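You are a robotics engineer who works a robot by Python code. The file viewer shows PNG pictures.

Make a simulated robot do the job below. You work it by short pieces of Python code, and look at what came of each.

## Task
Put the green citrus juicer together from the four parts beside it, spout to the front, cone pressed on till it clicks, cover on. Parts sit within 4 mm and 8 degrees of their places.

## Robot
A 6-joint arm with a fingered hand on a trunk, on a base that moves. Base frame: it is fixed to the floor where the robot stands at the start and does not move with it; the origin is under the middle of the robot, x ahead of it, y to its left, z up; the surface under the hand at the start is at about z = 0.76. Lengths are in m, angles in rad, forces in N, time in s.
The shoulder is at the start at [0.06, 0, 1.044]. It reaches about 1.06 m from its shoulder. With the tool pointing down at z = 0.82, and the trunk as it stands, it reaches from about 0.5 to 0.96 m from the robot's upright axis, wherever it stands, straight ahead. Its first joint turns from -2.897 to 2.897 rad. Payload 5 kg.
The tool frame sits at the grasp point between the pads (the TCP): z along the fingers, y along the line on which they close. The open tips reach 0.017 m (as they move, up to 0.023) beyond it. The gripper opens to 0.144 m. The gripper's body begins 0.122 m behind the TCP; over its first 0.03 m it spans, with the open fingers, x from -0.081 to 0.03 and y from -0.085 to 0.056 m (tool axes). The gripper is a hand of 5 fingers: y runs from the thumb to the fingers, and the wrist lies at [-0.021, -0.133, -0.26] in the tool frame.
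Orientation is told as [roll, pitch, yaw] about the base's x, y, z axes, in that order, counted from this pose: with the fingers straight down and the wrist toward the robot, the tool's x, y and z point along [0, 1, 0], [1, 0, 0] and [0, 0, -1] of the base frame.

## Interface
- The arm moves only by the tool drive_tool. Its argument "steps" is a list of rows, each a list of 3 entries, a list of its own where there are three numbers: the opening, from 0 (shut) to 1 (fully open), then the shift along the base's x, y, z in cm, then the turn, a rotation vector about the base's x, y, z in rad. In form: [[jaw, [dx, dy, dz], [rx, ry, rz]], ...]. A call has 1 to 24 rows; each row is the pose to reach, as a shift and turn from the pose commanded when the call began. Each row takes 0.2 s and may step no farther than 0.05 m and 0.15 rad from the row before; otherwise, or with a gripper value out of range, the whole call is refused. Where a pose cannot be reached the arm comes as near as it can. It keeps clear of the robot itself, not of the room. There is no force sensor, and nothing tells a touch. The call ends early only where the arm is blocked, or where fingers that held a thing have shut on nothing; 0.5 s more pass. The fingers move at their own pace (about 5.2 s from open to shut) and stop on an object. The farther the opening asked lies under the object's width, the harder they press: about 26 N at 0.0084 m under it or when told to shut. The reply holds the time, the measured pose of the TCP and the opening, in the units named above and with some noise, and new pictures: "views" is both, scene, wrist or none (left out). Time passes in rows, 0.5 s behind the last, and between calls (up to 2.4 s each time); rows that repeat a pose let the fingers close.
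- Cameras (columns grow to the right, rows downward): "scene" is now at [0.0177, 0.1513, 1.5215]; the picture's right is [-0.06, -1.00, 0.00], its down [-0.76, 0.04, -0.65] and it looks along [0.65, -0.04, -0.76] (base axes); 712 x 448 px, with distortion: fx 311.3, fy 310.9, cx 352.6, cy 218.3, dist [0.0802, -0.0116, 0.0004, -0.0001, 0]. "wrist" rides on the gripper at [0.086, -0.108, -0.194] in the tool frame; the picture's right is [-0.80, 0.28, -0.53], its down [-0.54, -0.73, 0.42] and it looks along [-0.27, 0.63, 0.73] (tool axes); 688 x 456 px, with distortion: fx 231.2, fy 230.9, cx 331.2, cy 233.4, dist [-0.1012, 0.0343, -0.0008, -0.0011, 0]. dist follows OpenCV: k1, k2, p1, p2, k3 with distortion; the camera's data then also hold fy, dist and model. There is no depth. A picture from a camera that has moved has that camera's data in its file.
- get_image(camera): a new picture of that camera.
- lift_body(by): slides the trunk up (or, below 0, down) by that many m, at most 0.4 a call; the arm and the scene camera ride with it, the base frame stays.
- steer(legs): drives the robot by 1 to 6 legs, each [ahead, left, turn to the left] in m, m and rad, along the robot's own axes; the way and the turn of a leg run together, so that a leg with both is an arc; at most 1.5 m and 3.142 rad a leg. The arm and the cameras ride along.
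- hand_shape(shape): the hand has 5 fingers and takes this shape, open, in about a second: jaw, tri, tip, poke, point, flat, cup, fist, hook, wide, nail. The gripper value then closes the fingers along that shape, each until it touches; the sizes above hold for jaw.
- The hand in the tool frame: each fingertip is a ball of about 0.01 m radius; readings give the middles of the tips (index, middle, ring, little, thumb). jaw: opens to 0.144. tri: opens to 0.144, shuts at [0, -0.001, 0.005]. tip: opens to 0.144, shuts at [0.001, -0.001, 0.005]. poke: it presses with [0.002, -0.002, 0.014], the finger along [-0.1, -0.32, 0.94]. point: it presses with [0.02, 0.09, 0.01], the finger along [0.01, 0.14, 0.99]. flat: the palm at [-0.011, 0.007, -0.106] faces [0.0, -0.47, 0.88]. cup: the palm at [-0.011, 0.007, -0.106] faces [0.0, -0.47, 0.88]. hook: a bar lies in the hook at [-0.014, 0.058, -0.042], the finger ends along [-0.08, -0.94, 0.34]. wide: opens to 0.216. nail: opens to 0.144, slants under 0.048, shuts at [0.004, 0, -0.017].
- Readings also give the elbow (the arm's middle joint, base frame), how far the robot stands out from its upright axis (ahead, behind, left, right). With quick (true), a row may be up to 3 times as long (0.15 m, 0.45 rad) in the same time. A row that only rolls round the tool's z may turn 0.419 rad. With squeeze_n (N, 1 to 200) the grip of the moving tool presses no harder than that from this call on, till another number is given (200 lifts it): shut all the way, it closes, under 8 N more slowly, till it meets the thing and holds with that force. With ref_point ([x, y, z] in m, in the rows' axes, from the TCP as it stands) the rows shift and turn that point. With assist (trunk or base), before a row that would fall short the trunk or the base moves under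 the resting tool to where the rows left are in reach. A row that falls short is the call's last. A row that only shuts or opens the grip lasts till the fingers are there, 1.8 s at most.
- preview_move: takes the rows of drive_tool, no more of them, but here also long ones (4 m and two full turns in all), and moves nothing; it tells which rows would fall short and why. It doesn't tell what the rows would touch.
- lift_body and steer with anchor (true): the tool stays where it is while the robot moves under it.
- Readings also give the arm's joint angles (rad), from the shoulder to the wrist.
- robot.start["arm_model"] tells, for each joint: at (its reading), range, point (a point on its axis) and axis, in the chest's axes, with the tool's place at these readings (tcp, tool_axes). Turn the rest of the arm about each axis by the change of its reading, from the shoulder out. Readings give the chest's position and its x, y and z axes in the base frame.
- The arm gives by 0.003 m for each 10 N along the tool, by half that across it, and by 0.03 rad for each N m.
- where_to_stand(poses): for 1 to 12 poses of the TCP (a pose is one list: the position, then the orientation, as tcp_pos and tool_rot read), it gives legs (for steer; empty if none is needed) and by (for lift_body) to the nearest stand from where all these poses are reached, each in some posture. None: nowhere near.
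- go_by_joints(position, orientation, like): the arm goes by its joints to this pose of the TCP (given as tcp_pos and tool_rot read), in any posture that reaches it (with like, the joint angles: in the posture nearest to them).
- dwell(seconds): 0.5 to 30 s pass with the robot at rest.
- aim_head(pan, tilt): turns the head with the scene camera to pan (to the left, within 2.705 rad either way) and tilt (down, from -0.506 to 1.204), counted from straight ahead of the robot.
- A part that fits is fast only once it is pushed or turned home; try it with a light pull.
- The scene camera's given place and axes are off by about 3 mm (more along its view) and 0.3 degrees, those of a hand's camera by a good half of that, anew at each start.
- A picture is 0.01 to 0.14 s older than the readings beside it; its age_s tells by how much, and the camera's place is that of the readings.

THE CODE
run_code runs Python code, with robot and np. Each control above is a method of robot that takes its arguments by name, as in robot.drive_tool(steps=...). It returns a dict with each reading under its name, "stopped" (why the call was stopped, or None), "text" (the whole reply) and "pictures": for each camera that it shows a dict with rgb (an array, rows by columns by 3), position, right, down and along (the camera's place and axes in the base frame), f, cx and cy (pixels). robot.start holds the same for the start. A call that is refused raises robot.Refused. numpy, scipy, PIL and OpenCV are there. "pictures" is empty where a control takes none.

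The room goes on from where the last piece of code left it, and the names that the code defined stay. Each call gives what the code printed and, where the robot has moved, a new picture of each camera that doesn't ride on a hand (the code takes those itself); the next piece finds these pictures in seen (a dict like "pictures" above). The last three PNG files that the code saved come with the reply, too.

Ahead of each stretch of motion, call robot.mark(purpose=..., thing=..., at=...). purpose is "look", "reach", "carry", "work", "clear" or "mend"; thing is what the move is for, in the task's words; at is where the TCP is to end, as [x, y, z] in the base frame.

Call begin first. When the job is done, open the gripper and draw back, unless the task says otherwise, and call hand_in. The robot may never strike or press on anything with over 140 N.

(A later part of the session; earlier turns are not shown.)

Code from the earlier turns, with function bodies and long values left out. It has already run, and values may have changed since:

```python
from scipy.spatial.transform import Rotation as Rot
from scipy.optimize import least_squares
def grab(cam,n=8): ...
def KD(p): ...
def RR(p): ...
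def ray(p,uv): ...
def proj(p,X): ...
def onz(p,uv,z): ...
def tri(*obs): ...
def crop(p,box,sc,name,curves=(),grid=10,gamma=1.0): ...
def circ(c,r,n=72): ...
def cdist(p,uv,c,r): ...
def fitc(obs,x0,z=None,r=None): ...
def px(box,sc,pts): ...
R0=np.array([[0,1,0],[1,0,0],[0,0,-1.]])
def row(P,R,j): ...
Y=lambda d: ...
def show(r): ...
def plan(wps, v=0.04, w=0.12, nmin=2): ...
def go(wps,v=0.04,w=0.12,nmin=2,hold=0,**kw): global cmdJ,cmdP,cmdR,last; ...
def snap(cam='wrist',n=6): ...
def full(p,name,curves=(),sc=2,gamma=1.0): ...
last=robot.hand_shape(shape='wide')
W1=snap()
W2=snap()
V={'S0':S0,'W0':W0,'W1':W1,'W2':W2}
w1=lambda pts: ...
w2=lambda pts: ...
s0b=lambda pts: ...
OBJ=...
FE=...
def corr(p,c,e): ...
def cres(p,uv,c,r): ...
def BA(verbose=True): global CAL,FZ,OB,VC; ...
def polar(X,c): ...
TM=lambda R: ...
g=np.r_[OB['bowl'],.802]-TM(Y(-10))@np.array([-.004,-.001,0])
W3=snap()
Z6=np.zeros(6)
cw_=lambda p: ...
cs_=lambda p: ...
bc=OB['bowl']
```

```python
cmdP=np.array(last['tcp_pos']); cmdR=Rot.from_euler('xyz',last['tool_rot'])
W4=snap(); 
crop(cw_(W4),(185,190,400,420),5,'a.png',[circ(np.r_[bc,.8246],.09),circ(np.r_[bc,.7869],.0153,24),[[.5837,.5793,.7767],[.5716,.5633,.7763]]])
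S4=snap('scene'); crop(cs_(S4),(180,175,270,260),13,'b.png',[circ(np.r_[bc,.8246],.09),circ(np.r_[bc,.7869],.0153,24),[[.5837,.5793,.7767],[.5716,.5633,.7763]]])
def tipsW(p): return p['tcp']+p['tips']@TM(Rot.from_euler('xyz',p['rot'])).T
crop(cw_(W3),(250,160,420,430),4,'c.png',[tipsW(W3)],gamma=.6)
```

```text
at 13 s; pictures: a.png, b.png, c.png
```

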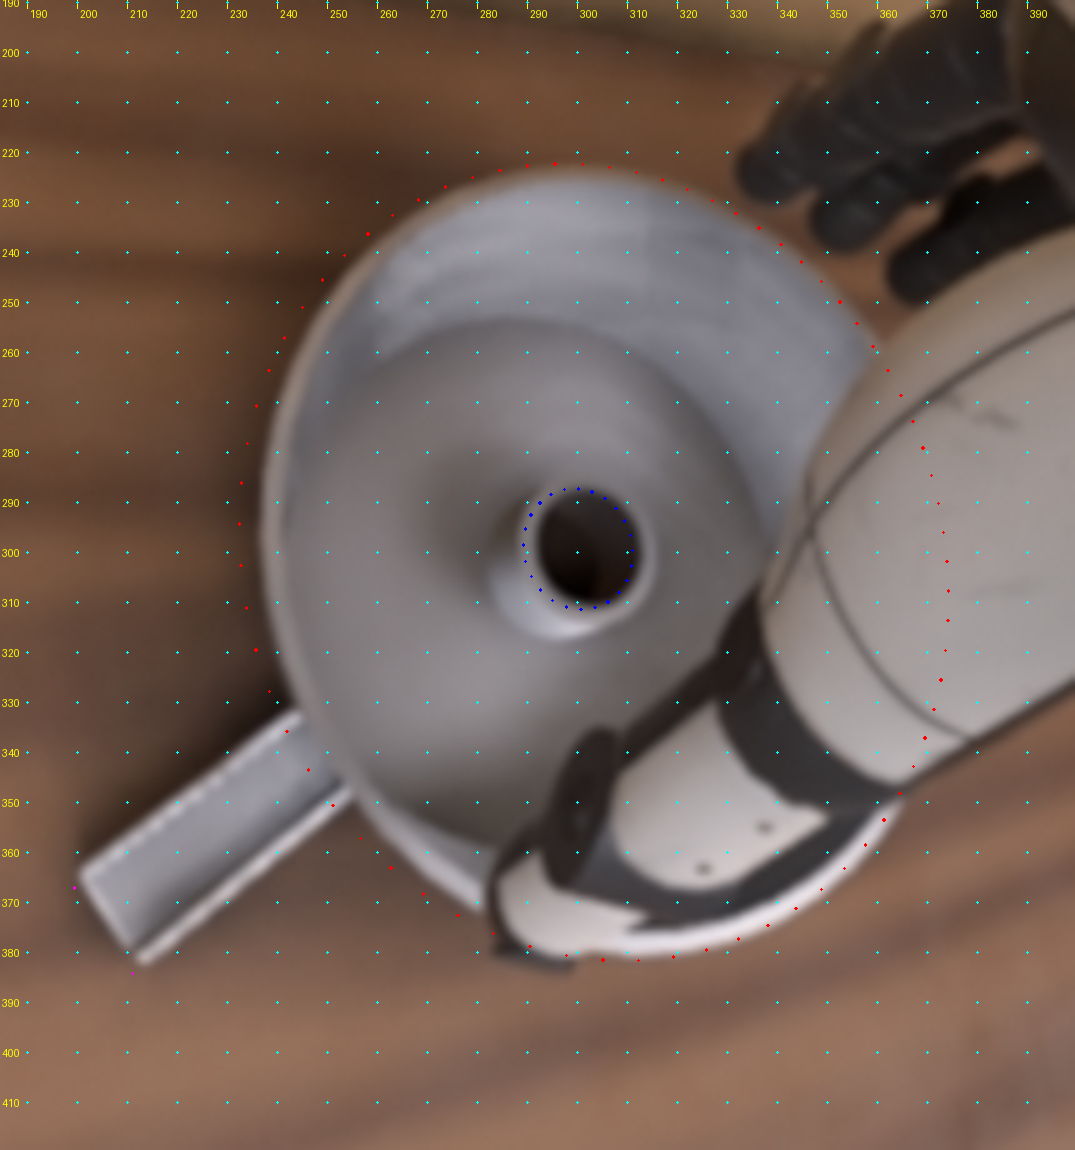

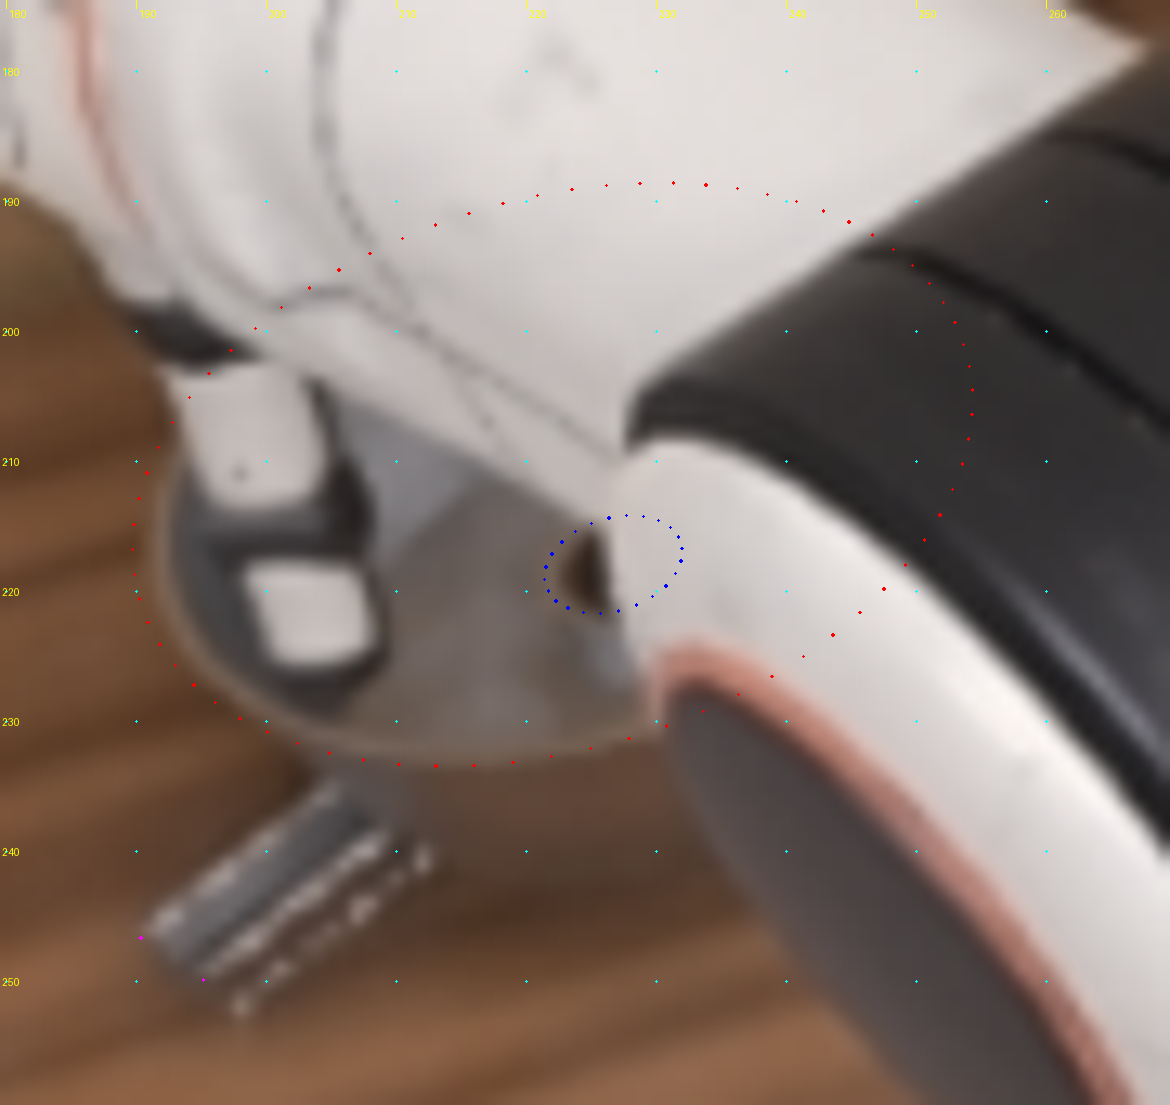

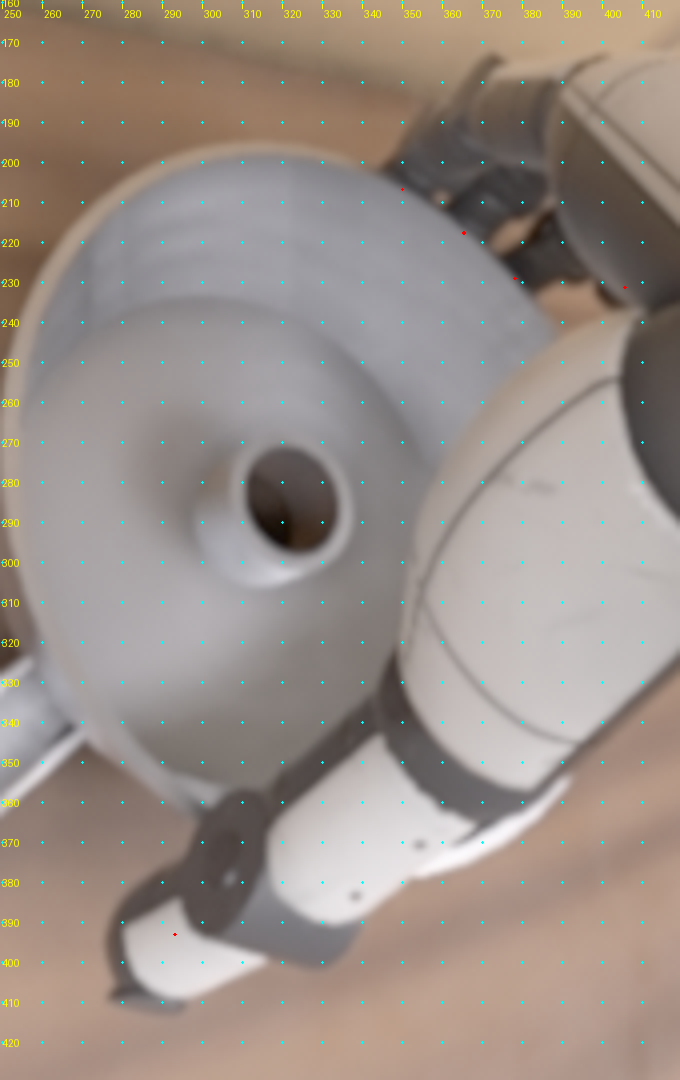

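```python
robot.mark(purpose='mend',thing='juice bowl with the spout',at=[0.68,0.494,0.782])
last=robot.hand_shape(shape='tri'); cmdJ=1.0; show(last)
W5=snap(); 
crop(cw_(W5),(185,190,400,420),5,'a.png',[tipsW(W5)])
```

```text
t 13.6 stopped None tcp [0.6796, 0.4998, 0.8606] rot [-0.29 -0.06 -9.97] w 0.1359
  cmd [0.6797 0.4996 0.8602] [-0.17 -0.06 -9.97] tips [[0.0124, 0.0778, 0.0054], [-0.0119, 0.0807, 0.0049], [-0.0361, -0.0104, -0.0729], [-0.0528, -0.0129, -0.0815], [-0.0005, -0.0822, 0.0034]]
  q [-0.805, 0.895, 0.0, 1.047, -0.972, 1.082, 1.03] chest [0.0011, 0.0027, 1.0441]
at 14 s; pictures: scene, a.png
```

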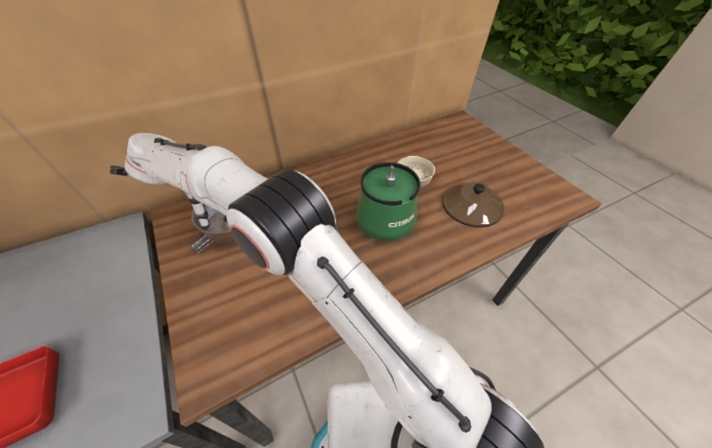

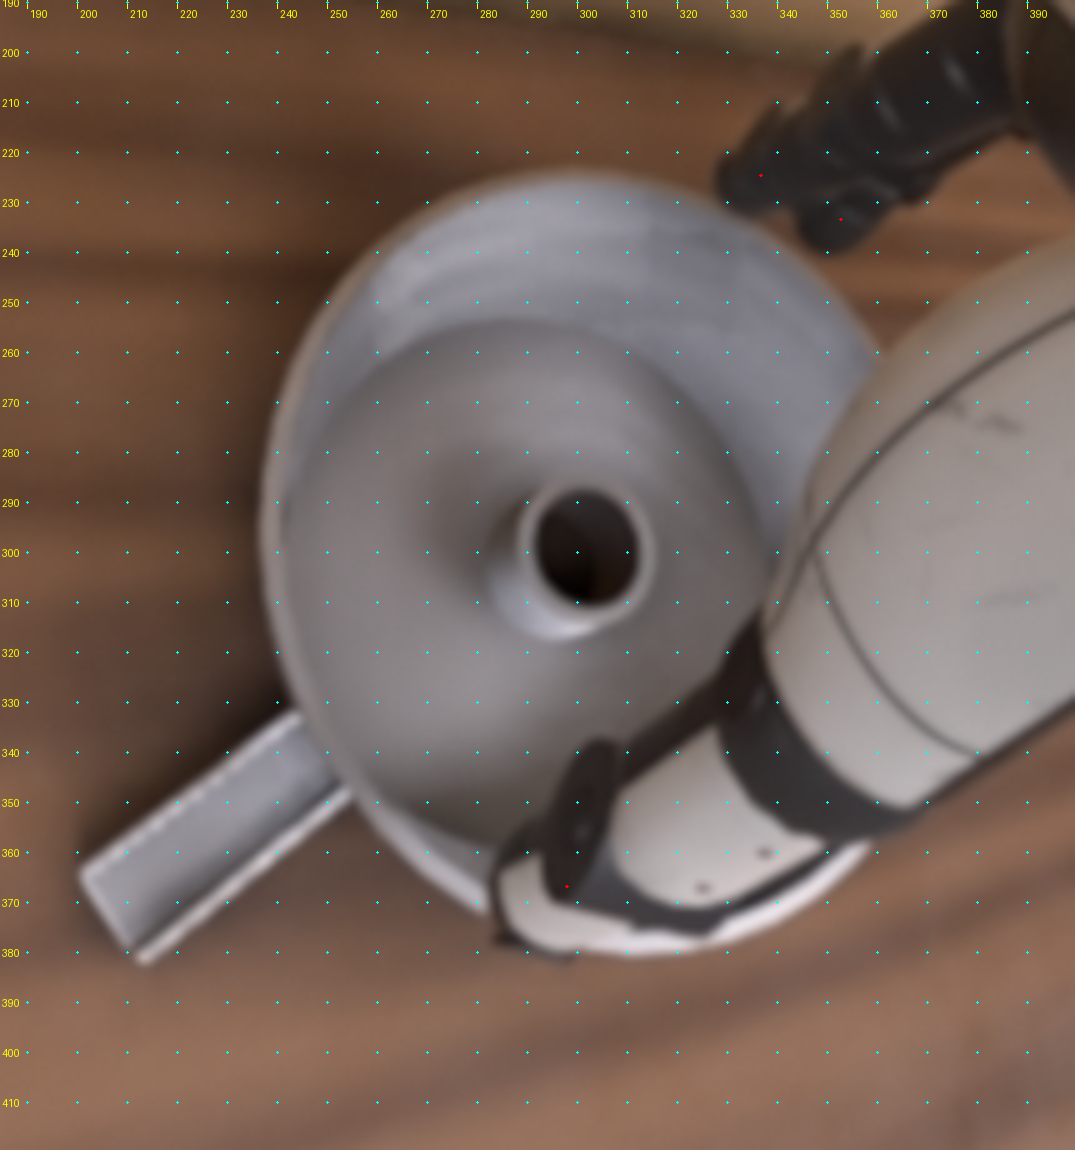

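```python
w5=lambda pts:px((185,190),5,pts)
t5=w5([(535,542),(552,503),(585,489),(622,507),(640,552),(625,593),(592,606),(553,588)])
for p in (W4,W5): print(fitc([(cw_(p),t5)],[.68,.49,.787,.0153],z=.7869))
print(onz(cw_(W5),w5([(84,876),(143,960)]),.7765))
for z in (.762,.765,.768,.771): print(z,polar(onz(VC['W2'],w2([(556,560),(590,606),(640,623)]),z),OB['bowl']))
```

```text
(array([0.68  , 0.4929, 0.7869, 0.0148]), 0.07)
(array([0.6799, 0.493 , 0.7869, 0.0148]), 0.07)
[[0.58606563 0.57837986 0.7765    ]
 [0.57413735 0.56227105 0.7765    ]]
0.762 [[18.4, 125.2], [18.5, 164.5], [19.7, 202.0]]
0.765 [[19.7, 125.3], [19.5, 161.8], [19.9, 197.8]]
0.768 [[21.0, 125.4], [20.6, 159.4], [20.2, 193.8]]
0.771 [[22.3, 125.5], [21.6, 157.3], [20.7, 190.0]]
at 14 s; pictures: none, as the robot has not moved
```

```python
def raw(seq,**kw):
    # seq: list of (P,R,jaw), one per row
    global cmdP,cmdR,cmdJ,last
    rows=[row(*s) for s in seq]
    pv=robot.preview_move(steps=rows)
    if not pv['text'].startswith('every row'):
        print('NOT MOVED:',pv['text']); raise RuntimeError('reach')
    r=robot.drive_tool(steps=rows,**kw); last=r
    cmdP=np.array(seq[-1][0],float); cmdR=seq[-1][1]; cmdJ=seq[-1][2]; show(r)
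    if r['stopped']: print(r['text']); raise RuntimeError('stopped')
g=np.array([.6806,.4935,.790]); Rg=Y(-10); p0=cmdP.copy()
robot.mark(purpose='mend',thing='juice bowl with the spout',at=g.tolist())
n=14; seq=[]
for i in range(1,n+1):
    u=i/n; s=u*u*(3-2*u); seq.append((p0+(g-p0)*s,Rg,max(.42,1-.58*u*1.15)))
raw(seq,squeeze_n=25)
W6=snap(); crop(cw_(W6),(185,170,420,400),5,'a.png',[tipsW(W6),circ([.68,.493,.7869],.015,24)])
```

```text
t 18.0 stopped None tcp [0.6797, 0.4953, 0.7905] rot [-0.17 -0.06 -9.97] w 0.0597
  cmd [0.6806 0.4935 0.79  ] [  0.   0. -10.] tips [[0.0116, 0.0403, 0.0057], [-0.0123, 0.0404, 0.0057], [-0.0351, -0.0098, -0.08], [-0.0515, -0.0121, -0.0874], [-0.0001, -0.0411, 0.0037]]
  q [-0.798, 0.969, 0.0, 1.096, -1.0, 0.965, 1.162] chest [0.0011, 0.0027, 1.0441]
at 18 s; pictures: scene, a.png
```

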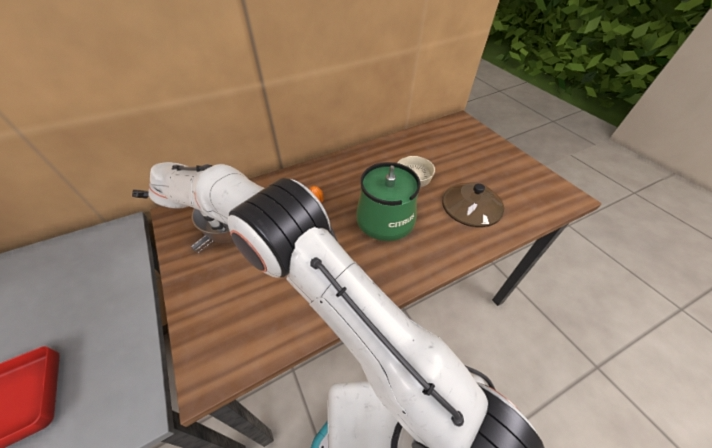

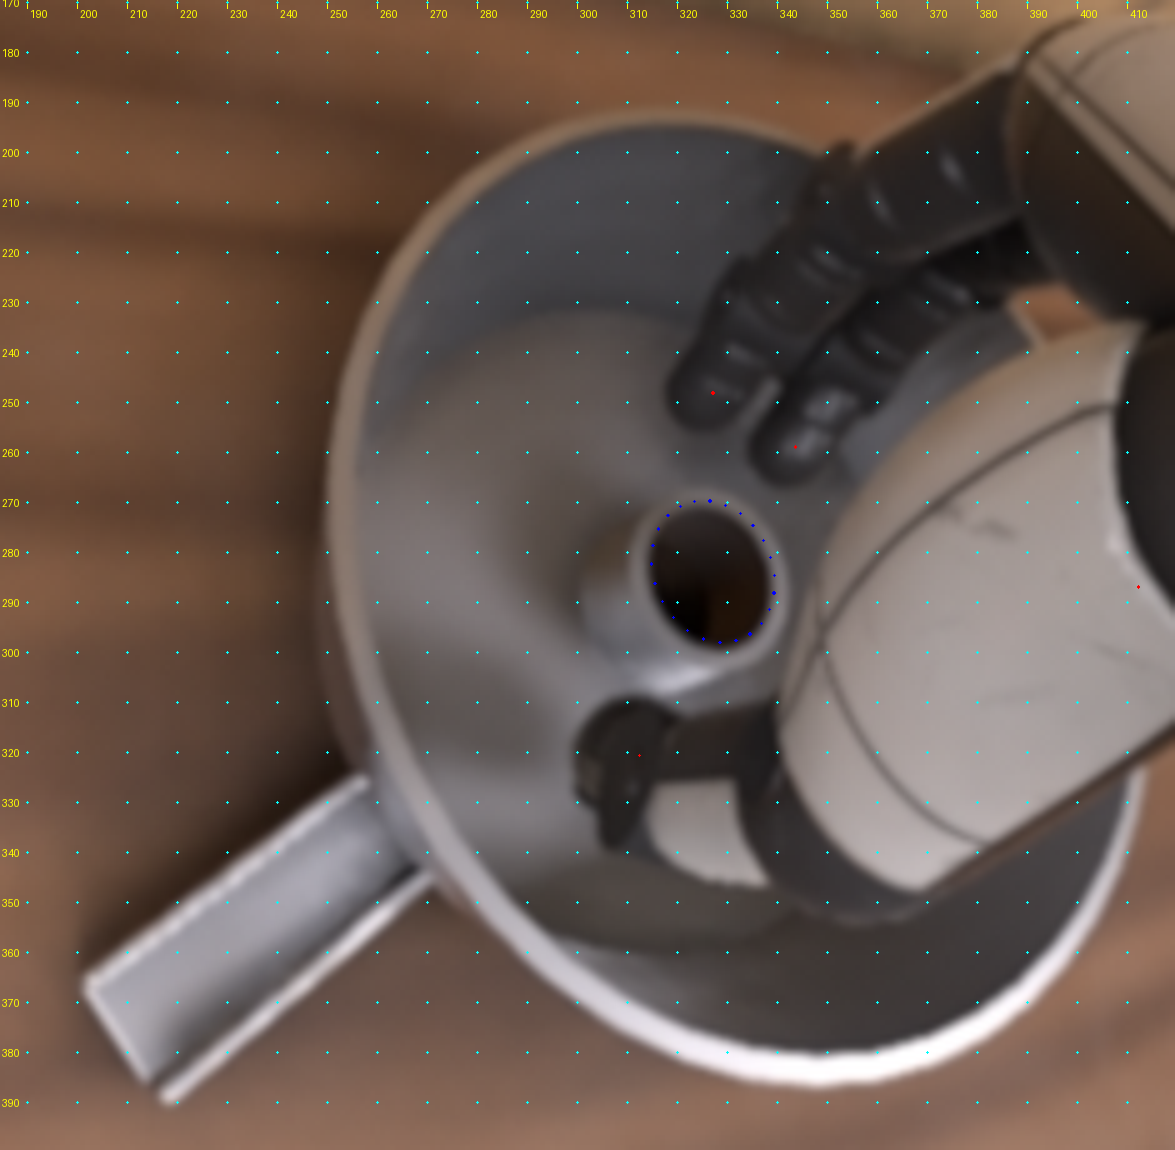

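```python
g=np.array([.6806,.4925,.783])
raw([(g+[0,0,.002],Rg,.39),(g,Rg,.36),(g,Rg,0),(g,Rg,0)],squeeze_n=25)
W7=snap(); crop(cw_(W7),(185,170,420,400),5,'a.png',[tipsW(W7),circ([.68,.493,.7869],.015,24),circ([.68,.493,.8246],.09)])
```

```text
t 20.8 stopped None tcp [0.6804, 0.4938, 0.7833] rot [-0.29  0.   -9.97] w 0.0287
  cmd [0.6806 0.4925 0.783 ] [  0.   0. -10.] tips [[0.0118, 0.0199, 0.0061], [-0.0119, 0.0223, 0.0049], [-0.0345, -0.0105, -0.0873], [-0.0503, -0.0108, -0.0961], [-0.0001, -0.029, 0.0047]]
  q [-0.796, 0.976, 0.0, 1.103, -1.005, 0.953, 1.178] chest [0.0011, 0.0027, 1.0441]
at 21 s; pictures: scene, a.png
```

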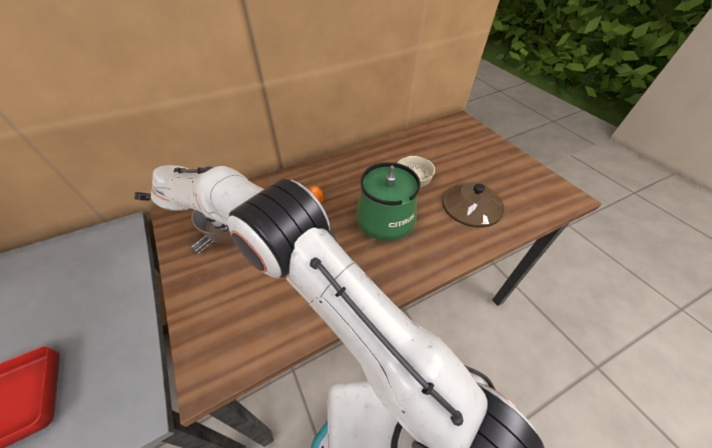

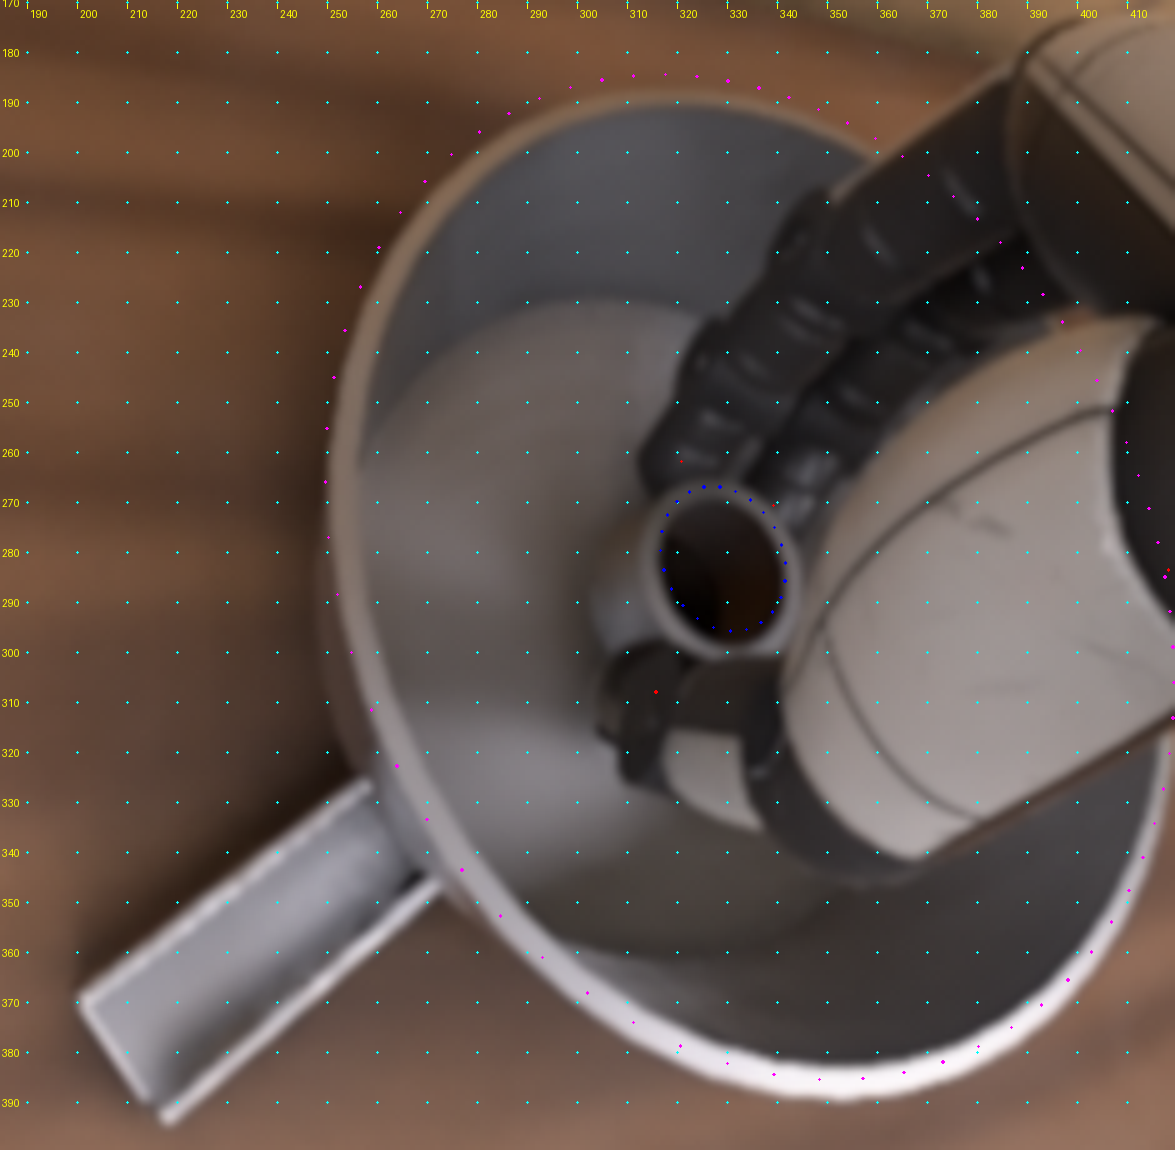

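```python
robot.mark(purpose='carry',thing='juice bowl with the spout',at=[0.671,0.006,0.935])
go([(g+[-.005,-.005,.07],Rg,0)],v=.018)
W8=snap(); crop(cw_(W8),(185,170,420,400),5,'a.png')
```

```text
t 22.3 stopped None tcp [0.6764, 0.488, 0.8531] rot [-0.29 -0.06 -9.97] w 0.0261
  cmd [0.6756 0.4875 0.853 ] [  0.   0. -10.] tips [[0.0118, 0.0199, 0.0061], [-0.0119, 0.0211, 0.0066], [-0.0359, -0.0078, -0.093], [-0.0532, -0.0074, -0.0997], [-0.0001, -0.029, 0.0047]]
  q [-0.796, 0.86, 0.0, 1.124, -0.977, 1.035, 1.072] chest [0.0013, 0.0028, 1.0441]
at 22 s; pictures: scene, a.png
```

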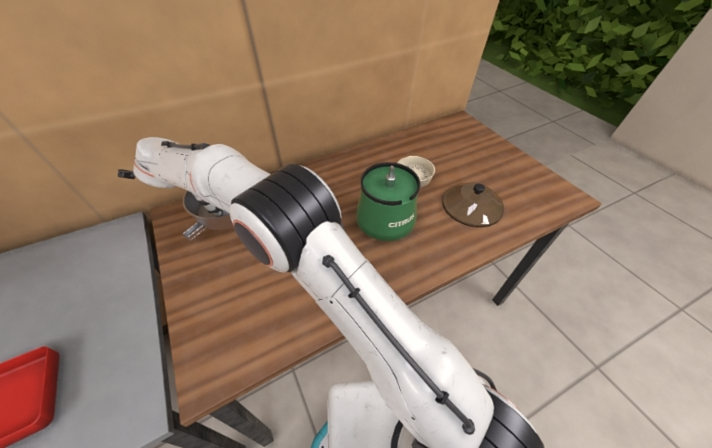

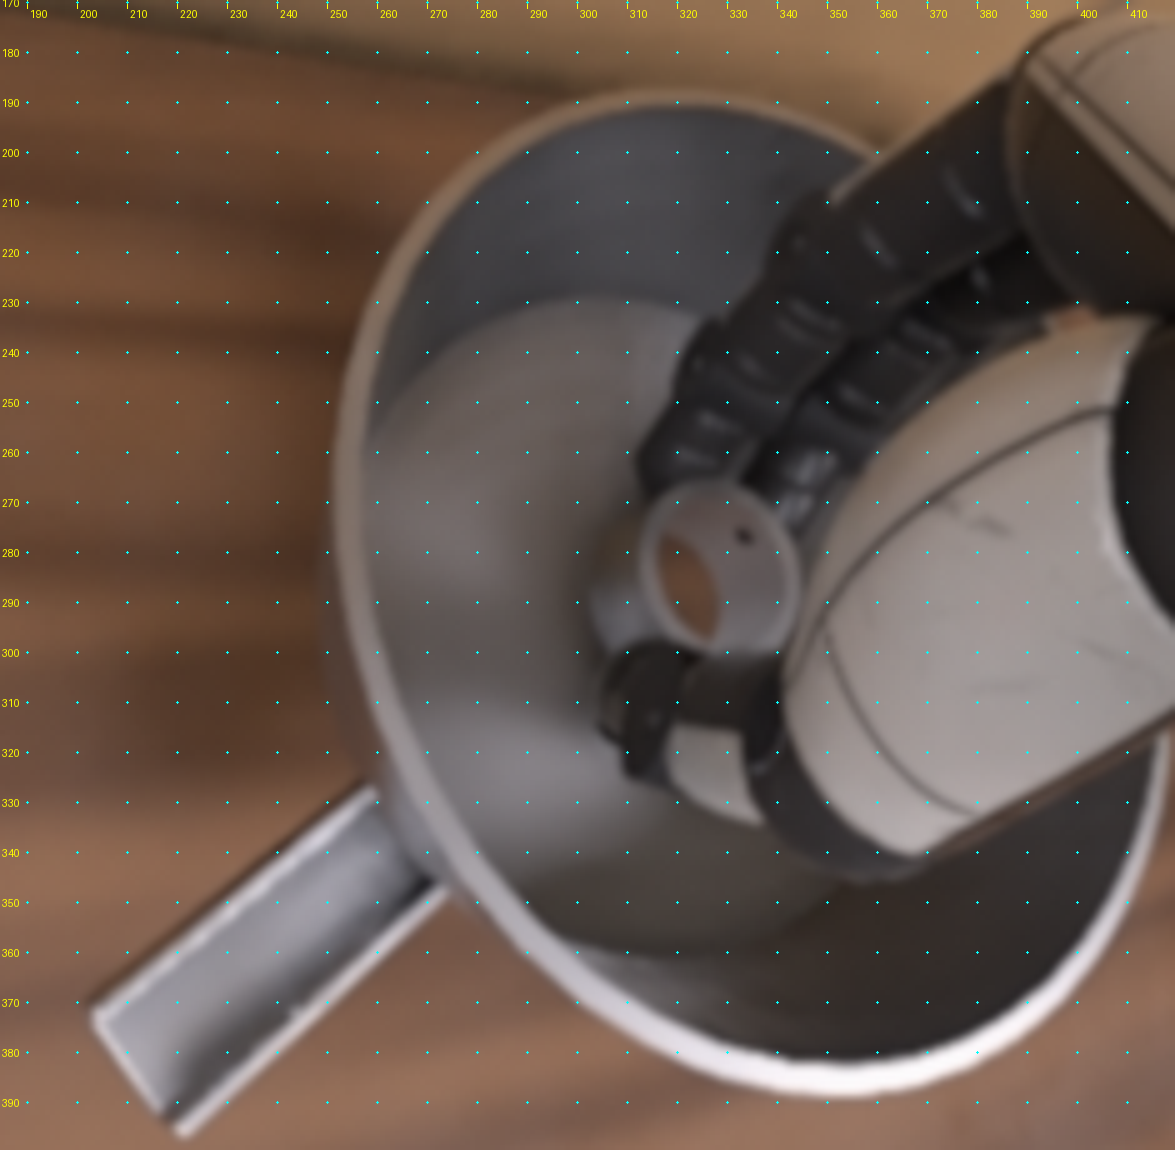

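```python
def inframe(p,t,R):
    q=dict(p); M=R.as_matrix(); q['position']=M.T@(p['position']-t); q['right'],q['down'],q['along']=RR(p)@M; return q
def posefit(obs,t0,yaw0,level=False,verbose=True):
    # obs: (view, ('c',h,r) or ('p',xyz), uv list)
    def res(x,det=False):
        R=Rot.from_rotvec([x[3],x[4],0])*Y(np.degrees(x[5])); o=[]
        for p,m,uv in obs:
            q=inframe(p,x[:3],R)
            o.append(cres(q,uv,[0,0,m[1]],m[2]) if m[0]=='c' else (proj(q,m[1])-np.array(uv)).ravel())
        if det: return [round(float(np.sqrt(np.mean(e**2))),2) for e in o]
        o.append(x[3:5]*(1e4 if level else .1)); o.append([.01*(x[5]-np.radians(yaw0))])
        return np.concatenate(o)
    s=least_squares(res,np.r_[t0,0,0,np.radians(yaw0)],x_scale=[.001]*3+[.01]*3); x=s.x
    if verbose: print('pos',np.round(x[:3],4),'tilt',np.round(np.degrees(x[3:5]),2),'yaw',round(np.degrees(x[5]),2),'res',res(x,True))
    return x[:3],Rot.from_rotvec([x[3],x[4],0])*Y(np.degrees(x[5]))
w6=lambda pts:px((185,170),5,pts)
SP=('p',[[.1265,-.010,.016],[.1265,.010,.016]])
rim6=w6([(326,500),(348,340),(420,208),(540,128),(660,109),(780,130),(410,800),(520,955),(680,1060),(820,1086),(960,1055),(1075,955),(1138,810)])
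tb6=w6([(649,565),(665,520),(700,507),(748,532),(774,595),(757,638),(725,650),(675,625)])
fl6=w6([(440,365),(520,322),(600,310),(680,320),(600,944),(690,953)])
o6=[(cw_(W6),('c',.064,.09),rim6),(cw_(W6),('c',.0263,.015),tb6),(cw_(W6),SP,w6([(88,986),(167,1098)])),(cw_(W6),('c',.004,.0713),fl6)]
posefit(o6,[.68,.493,.76],143);
rim7=w6([(328,480),(350,320),(430,185),(550,107),(670,89),(790,112),(420,810),(535,965),(700,1076),(840,1101),(980,1070),(1100,965),(1163,810)])
tb7=w6([(660,555),(677,510),(712,497),(760,523),(788,587),(771,632),(738,645),(687,618)])
o7=[(cw_(W7),('c',.064,.09),rim7),(cw_(W7),('c',.0263,.015),tb7),(cw_(W7),SP,w6([(82,1001),(167,1118)]))]
posefit(o7,[.68,.493,.76],143);
rim8=w6([(333,480),(355,320),(433,185),(550,107),(675,88),(790,111),(424,810),(538,965),(702,1073),(845,1097),(980,1068),(1100,965),(1165,810)])
o8=[(cw_(W8),('c',.064,.09),rim8),(cw_(W8),('c',.0263,.0197),w6([(641,560),(662,500),(710,480),(770,510),(802,585),(665,625)])),(cw_(W8),SP,w6([(96,1018),(183,1131)]))]
t8,R8=posefit(o8,[.68,.493,.83],143)
def bowlcurves(t,R): return [t+R.apply(c) for c in (circ([0,0,.064],.09),circ([0,0,.0263],.0197,24),np.array(SP[1]),circ([0,0,.004],.0713),circ([0,0,0],.015,24))]
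crop(cw_(W8),(185,170,420,400),5,'a.png',bowlcurves(t8,R8),grid=0)
```

```text
pos [0.6788 0.4929 0.7601] tilt [0.33 0.45] yaw 141.97 res [0.53, 0.44, 0.33, 0.73]
pos [0.6768 0.4925 0.7608] tilt [0.3  0.81] yaw 142.31 res [0.51, 0.45, 0.47]
pos [0.6719 0.4858 0.831 ] tilt [0.58 0.88] yaw 143.52 res [0.41, 0.41, 0.51]
at 22 s; pictures: a.png
```

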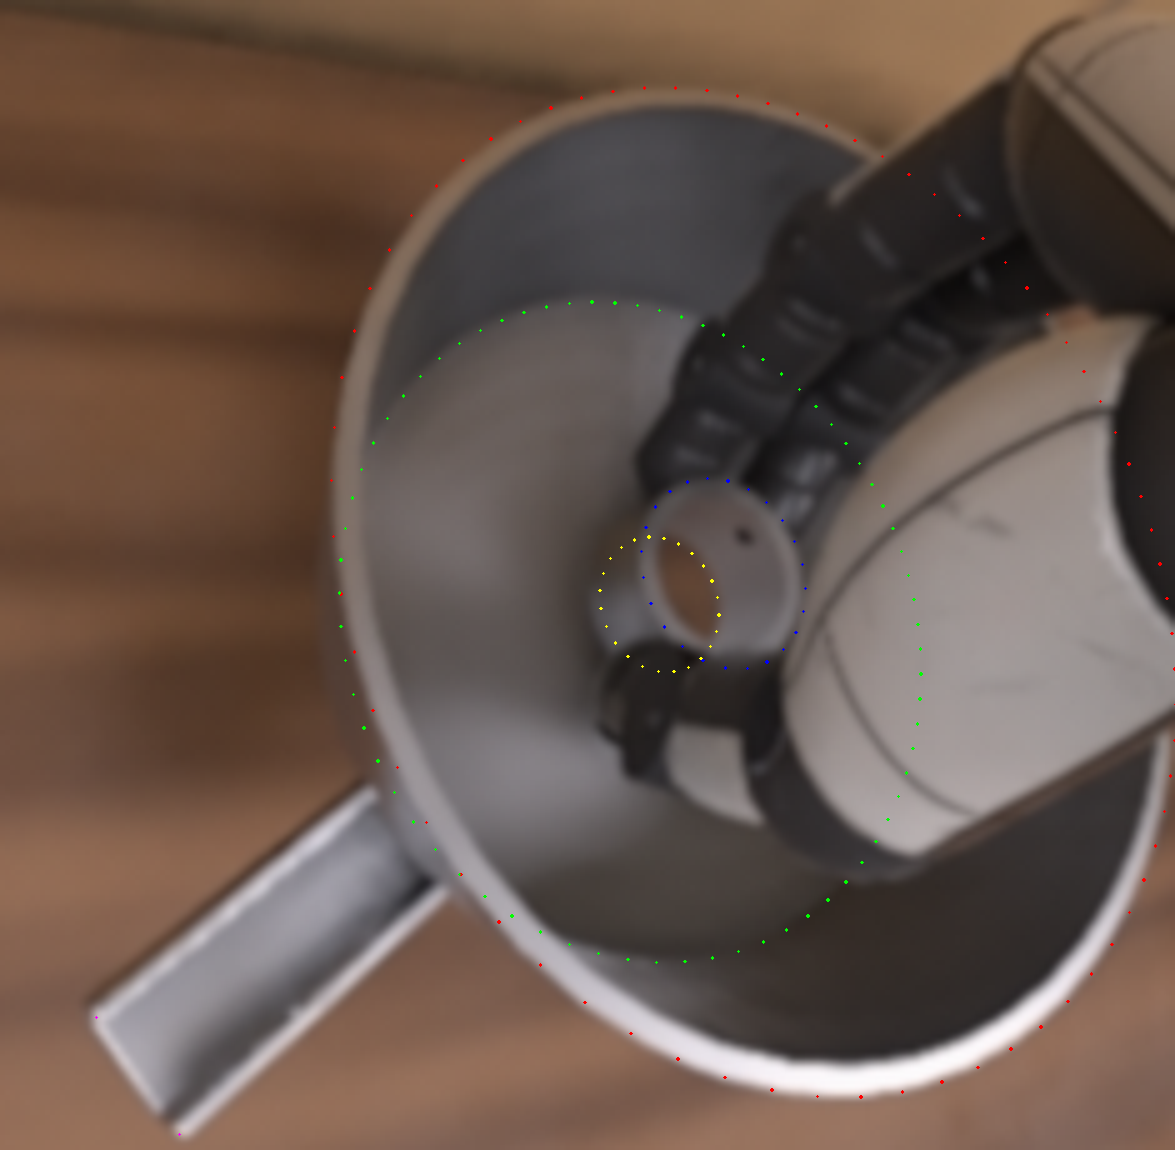

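```python
for p in (W1,W2,W3,W4,W5,W6,W7,W8):
    M=TM(Rot.from_euler('xyz',p['rot'])); print(np.round(M.T@(p['position']-p['tcp']),4),np.round(M.T@p['along'],4),np.round(p['tcp']-p['cmdP'],4))
Rp=Y(-10+204.4-143.5)
offB=np.array([-.002,-.0032,.0225])
hov=np.r_[OB['base'],.992]-TM(Rp)@offB
go([([.672,.40,.96],Y(0),0),([.67,.20,1.02],Y(28),0),(hov,Rp,0)],v=.035)
W9=snap(); S9=snap('scene')
bcurves=lambda:[circ(np.r_[OB['base'],FZ['brim'][0]],FZ['brim'][1]),[np.r_[OB['base'],FZ['shaft'][0]],np.r_[OB['base'],FZ['collar'][0]]]]
crop(cw_(W9),(185,170,420,400),5,'a.png',bcurves())
crop(cs_(S9),(335,110,455,230),9,'b.png',bcurves())
```

```text
[ 0.0862 -0.1098 -0.1949] [-0.2682  0.6253  0.7329] [-0.0005  0.0015 -0.0001]
[ 0.0855 -0.1089 -0.1928] [-0.2672  0.6283  0.7307] [-0.001  -0.0006  0.0011]
[ 0.0867 -0.1088 -0.1947] [-0.2658  0.6276  0.7318] [-0.0017 -0.0007  0.0001]
[ 0.0876 -0.1084 -0.1936] [-0.267   0.6262  0.7324] [0. 0. 0.]
[ 0.0871 -0.1083 -0.1931] [-0.266   0.6265  0.7326] [-0.0001  0.0002  0.0004]
[ 0.0867 -0.1082 -0.1932] [-0.268   0.6269  0.7315] [-0.0009  0.0018  0.0005]
[ 0.0858 -0.1095 -0.1935] [-0.2667  0.6282  0.7309] [-0.0002  0.0013  0.0003]
[ 0.0847 -0.1101 -0.1946] [-0.2658  0.6271  0.7321] [0.0008 0.0005 0.0001]
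t 26.2 stopped None tcp [0.6695, 0.007, 1.0153] rot [ 0.4  -0.34 51.05] w 0.026
  cmd [0.6707 0.0083 1.0145] [ 0.   0.  50.9] tips [[0.0118, 0.0199, 0.0061], [-0.0119, 0.0211, 0.0066], [-0.0359, -0.0078, -0.093], [-0.0532, -0.0074, -0.0997], [-0.0001, -0.029, 0.0047]]
  q [0.204, 0.326, 0.0, 1.56, 0.344, 1.216, -1.719] chest [0.0016, -0.0006, 1.0442]
at 26 s; pictures: scene, a.png, b.png
```

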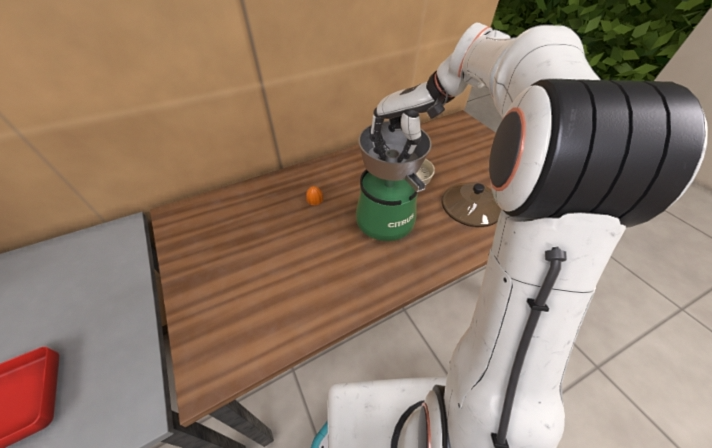

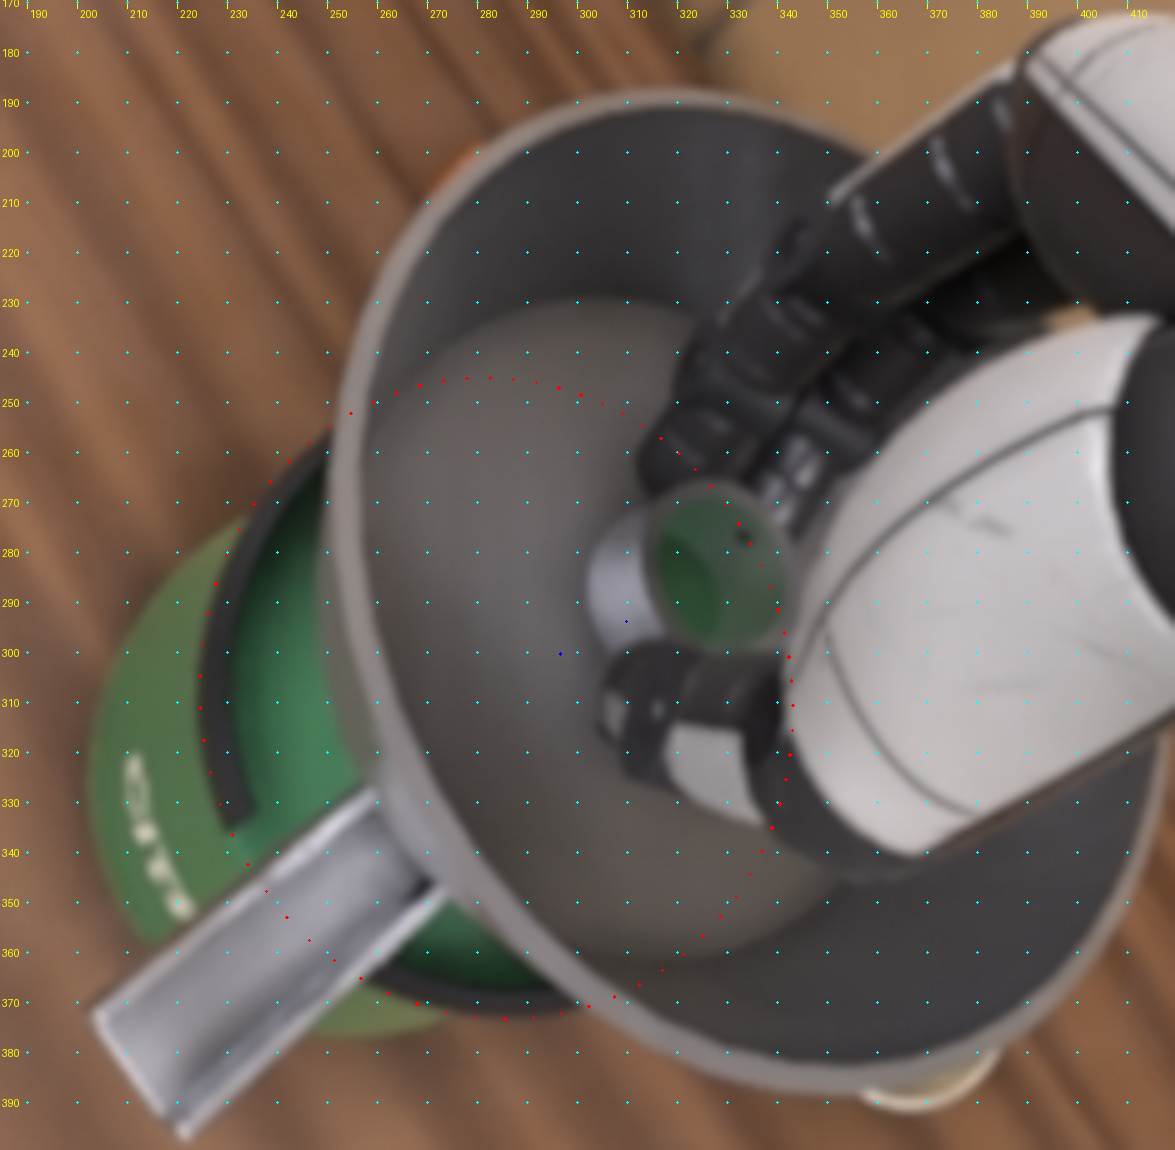

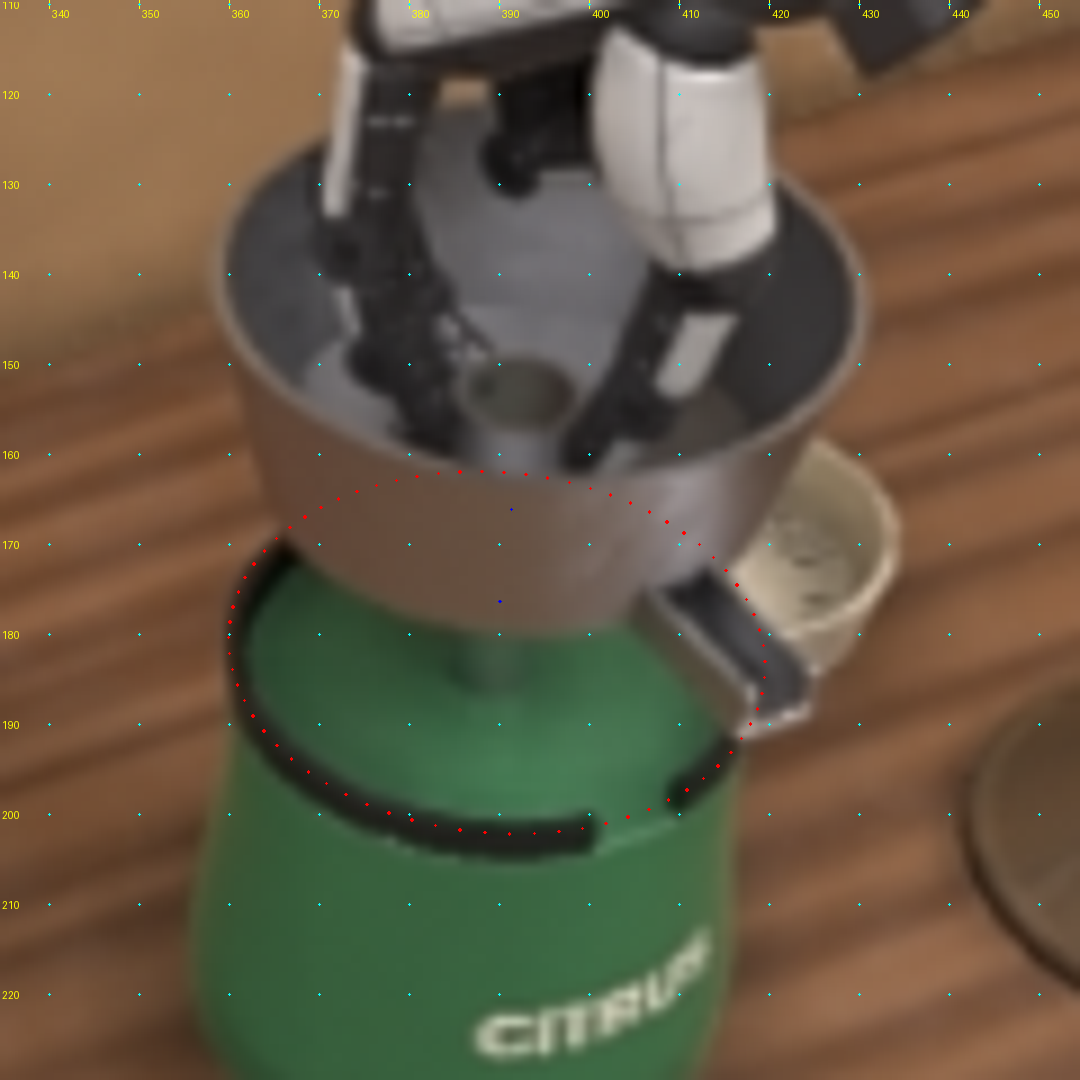

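```python
V['W9']=W9; V['S9']=S9
s9=lambda pts:px((335,110),9,pts)
FE['brim'][3]['W9']=w6([(322,430),(270,482),(222,570),(198,690),(207,785),(375,990),(450,1012),(520,1018),(570,1015)])
FE['brim'][3]['S9']=s9([(280,530),(243,575),(227,630)])
rim9=w6([(330,480),(353,320),(432,185),(550,106),(675,87),(790,110),(423,810),(538,966),(702,1073),(845,1096),(1100,965),(1165,810)])
rim9s=s9([(212,275),(235,205),(300,148),(440,108),(790,175),(850,240),(867,300),(835,390),(740,450),(540,475),(380,445),(260,370)])
OBJ['b9']=[.67,.005]
FE['rim9']=['b9',1.056,.09,{'W9':rim9,'S9':rim9s}]
FE['tube9']=['b9',1.018,.0197,{'W9':w6([(641,560),(662,500),(710,479),(770,510),(802,585),(665,625)]),'S9':s9([(457,392),(583,398),(520,352),(520,437)])}]
BA()
o9=[(VC['W9'],('c',.064,.09),rim9),(VC['W9'],('c',.0263,.0197),FE['tube9'][3]['W9']),(VC['W9'],SP,w6([(96,1019),(184,1133)])),(VC['S9'],('c',.064,.09),rim9s)]
t9,R9=posefit(o9,[.67,.005,.99],204)
print('notch',polar(onz(VC['W9'],w6([(228,832),(257,815)]),FZ['brim'][0]),OB['base']))
```

```text
S [1.1 0.1 5.2 2.9 4.2 1.6]
W [-0.1  0.1 -2.5 -0.8  2.2 -2. ]
shaft [0.6701 0.0043] [0.9757] sd [1.2 0.9 2.2] {'S0': 0.17, 'W0': 0.07, 'W1': 0.13}
collar [0.6701 0.0043] [0.9397] sd [1.2 0.9 2.3] {'S0': 0.11, 'W0': 0.3, 'W1': 0.32}
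brim [0.6701 0.0043] [0.923  0.0832] sd [1.2 0.9 2.4 0.4] {'S0': 0.22, 'W0': 0.36, 'W1': 0.59, 'W9': 0.46, 'S9': 0.19}
rim [0.6789 0.495 ] [0.8249 0.09  ] sd [1.1 1.1 1.9 0.3] {'S0': 0.29, 'W0': 0.27, 'W2': 0.37}
tube [0.6789 0.495 ] [0.7872 0.0153] sd [1.1 1.1 1.9 0.2] {'S0': 0.19, 'W0': 0.42, 'W2': 0.11}
srim [ 0.867  -0.1243] [0.7998 0.0698] sd [2.5 1.3 3.2 0.5] {'S0': 0.31, 'W0': 0.31, 'W1': 0.24}
shole [ 0.867  -0.1243] [0.7677] sd [2.5 1.3 3.6] {'W0': 0.12, 'W1': 0.1}
knob [ 0.7129 -0.2872] [0.8416] sd [2.1 1.7 3.1] {'S0': 0.16, 'W0': 0.23}
crim [ 0.7129 -0.2872] [0.7642 0.098 ] sd [2.1 1.7 3.4 0.5] {'S0': 0.24, 'W0': 0.44, 'W1': 0.37}
ctop [0.761  0.2273] [0.8223] sd [3.1 1.8 3.7] {'S0': 0.34, 'W0': 0.26}
sp1 [0.5838 0.5788] [0.7768] sd [1.2 1.2 2.5] {'S0': 0.1, 'W2': 0.03}
sp2 [0.5718 0.5628] [0.7764] sd [1.2 1.2 2.6] {'S0': 0.46, 'W2': 0.13}
rim9 [0.6696 0.0046] [1.0587 0.0888] sd [1.4 0.9 2.1 0.6] {'W9': 0.59, 'S9': 0.38}
tube9 [0.6696 0.0046] [1.0198 0.019 ] sd [1.4 0.9 2.2 0.2] {'W9': 0.19, 'S9': 0.44}
pos [0.6701 0.0047 0.9928] tilt [0.08 1.13] yaw 204.64 res [0.42, 0.44, 0.54, 0.37]
notch [[83.3, 194.3], [76.4, 194.1]]
at 26 s; pictures: none, as the robot has not moved
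```

```python
go([(cmdP+[0,0,-.049],cmdR,0)],v=.012)
W10=snap(); S10=snap('scene')
crop(cw_(W10),(185,170,420,400),5,'a.png',bcurves())
crop(cs_(S10),(335,110,455,230),9,'b.png',bcurves())
crop(cw_(W10),(300,250,360,310),16,'c.png',bcurves(),gamma=.7)
```

```text
t 28.5 stopped None tcp [0.6702, 0.0101, 0.965] rot [ 0.    0.11 50.94] w 0.0261
  cmd [0.6707 0.0083 0.9655] [ 0.   0.  50.9] tips [[0.0131, 0.0196, 0.0053], [-0.0119, 0.0211, 0.0066], [-0.0359, -0.0078, -0.093], [-0.0532, -0.0074, -0.0997], [-0.0001, -0.029, 0.0047]]
  q [0.195, 0.365, 0.0, 1.632, 0.415, 1.107, -1.758] chest [0.0017, -0.0007, 1.0442]
at 29 s; pictures: scene, a.png, b.png, c.png
```

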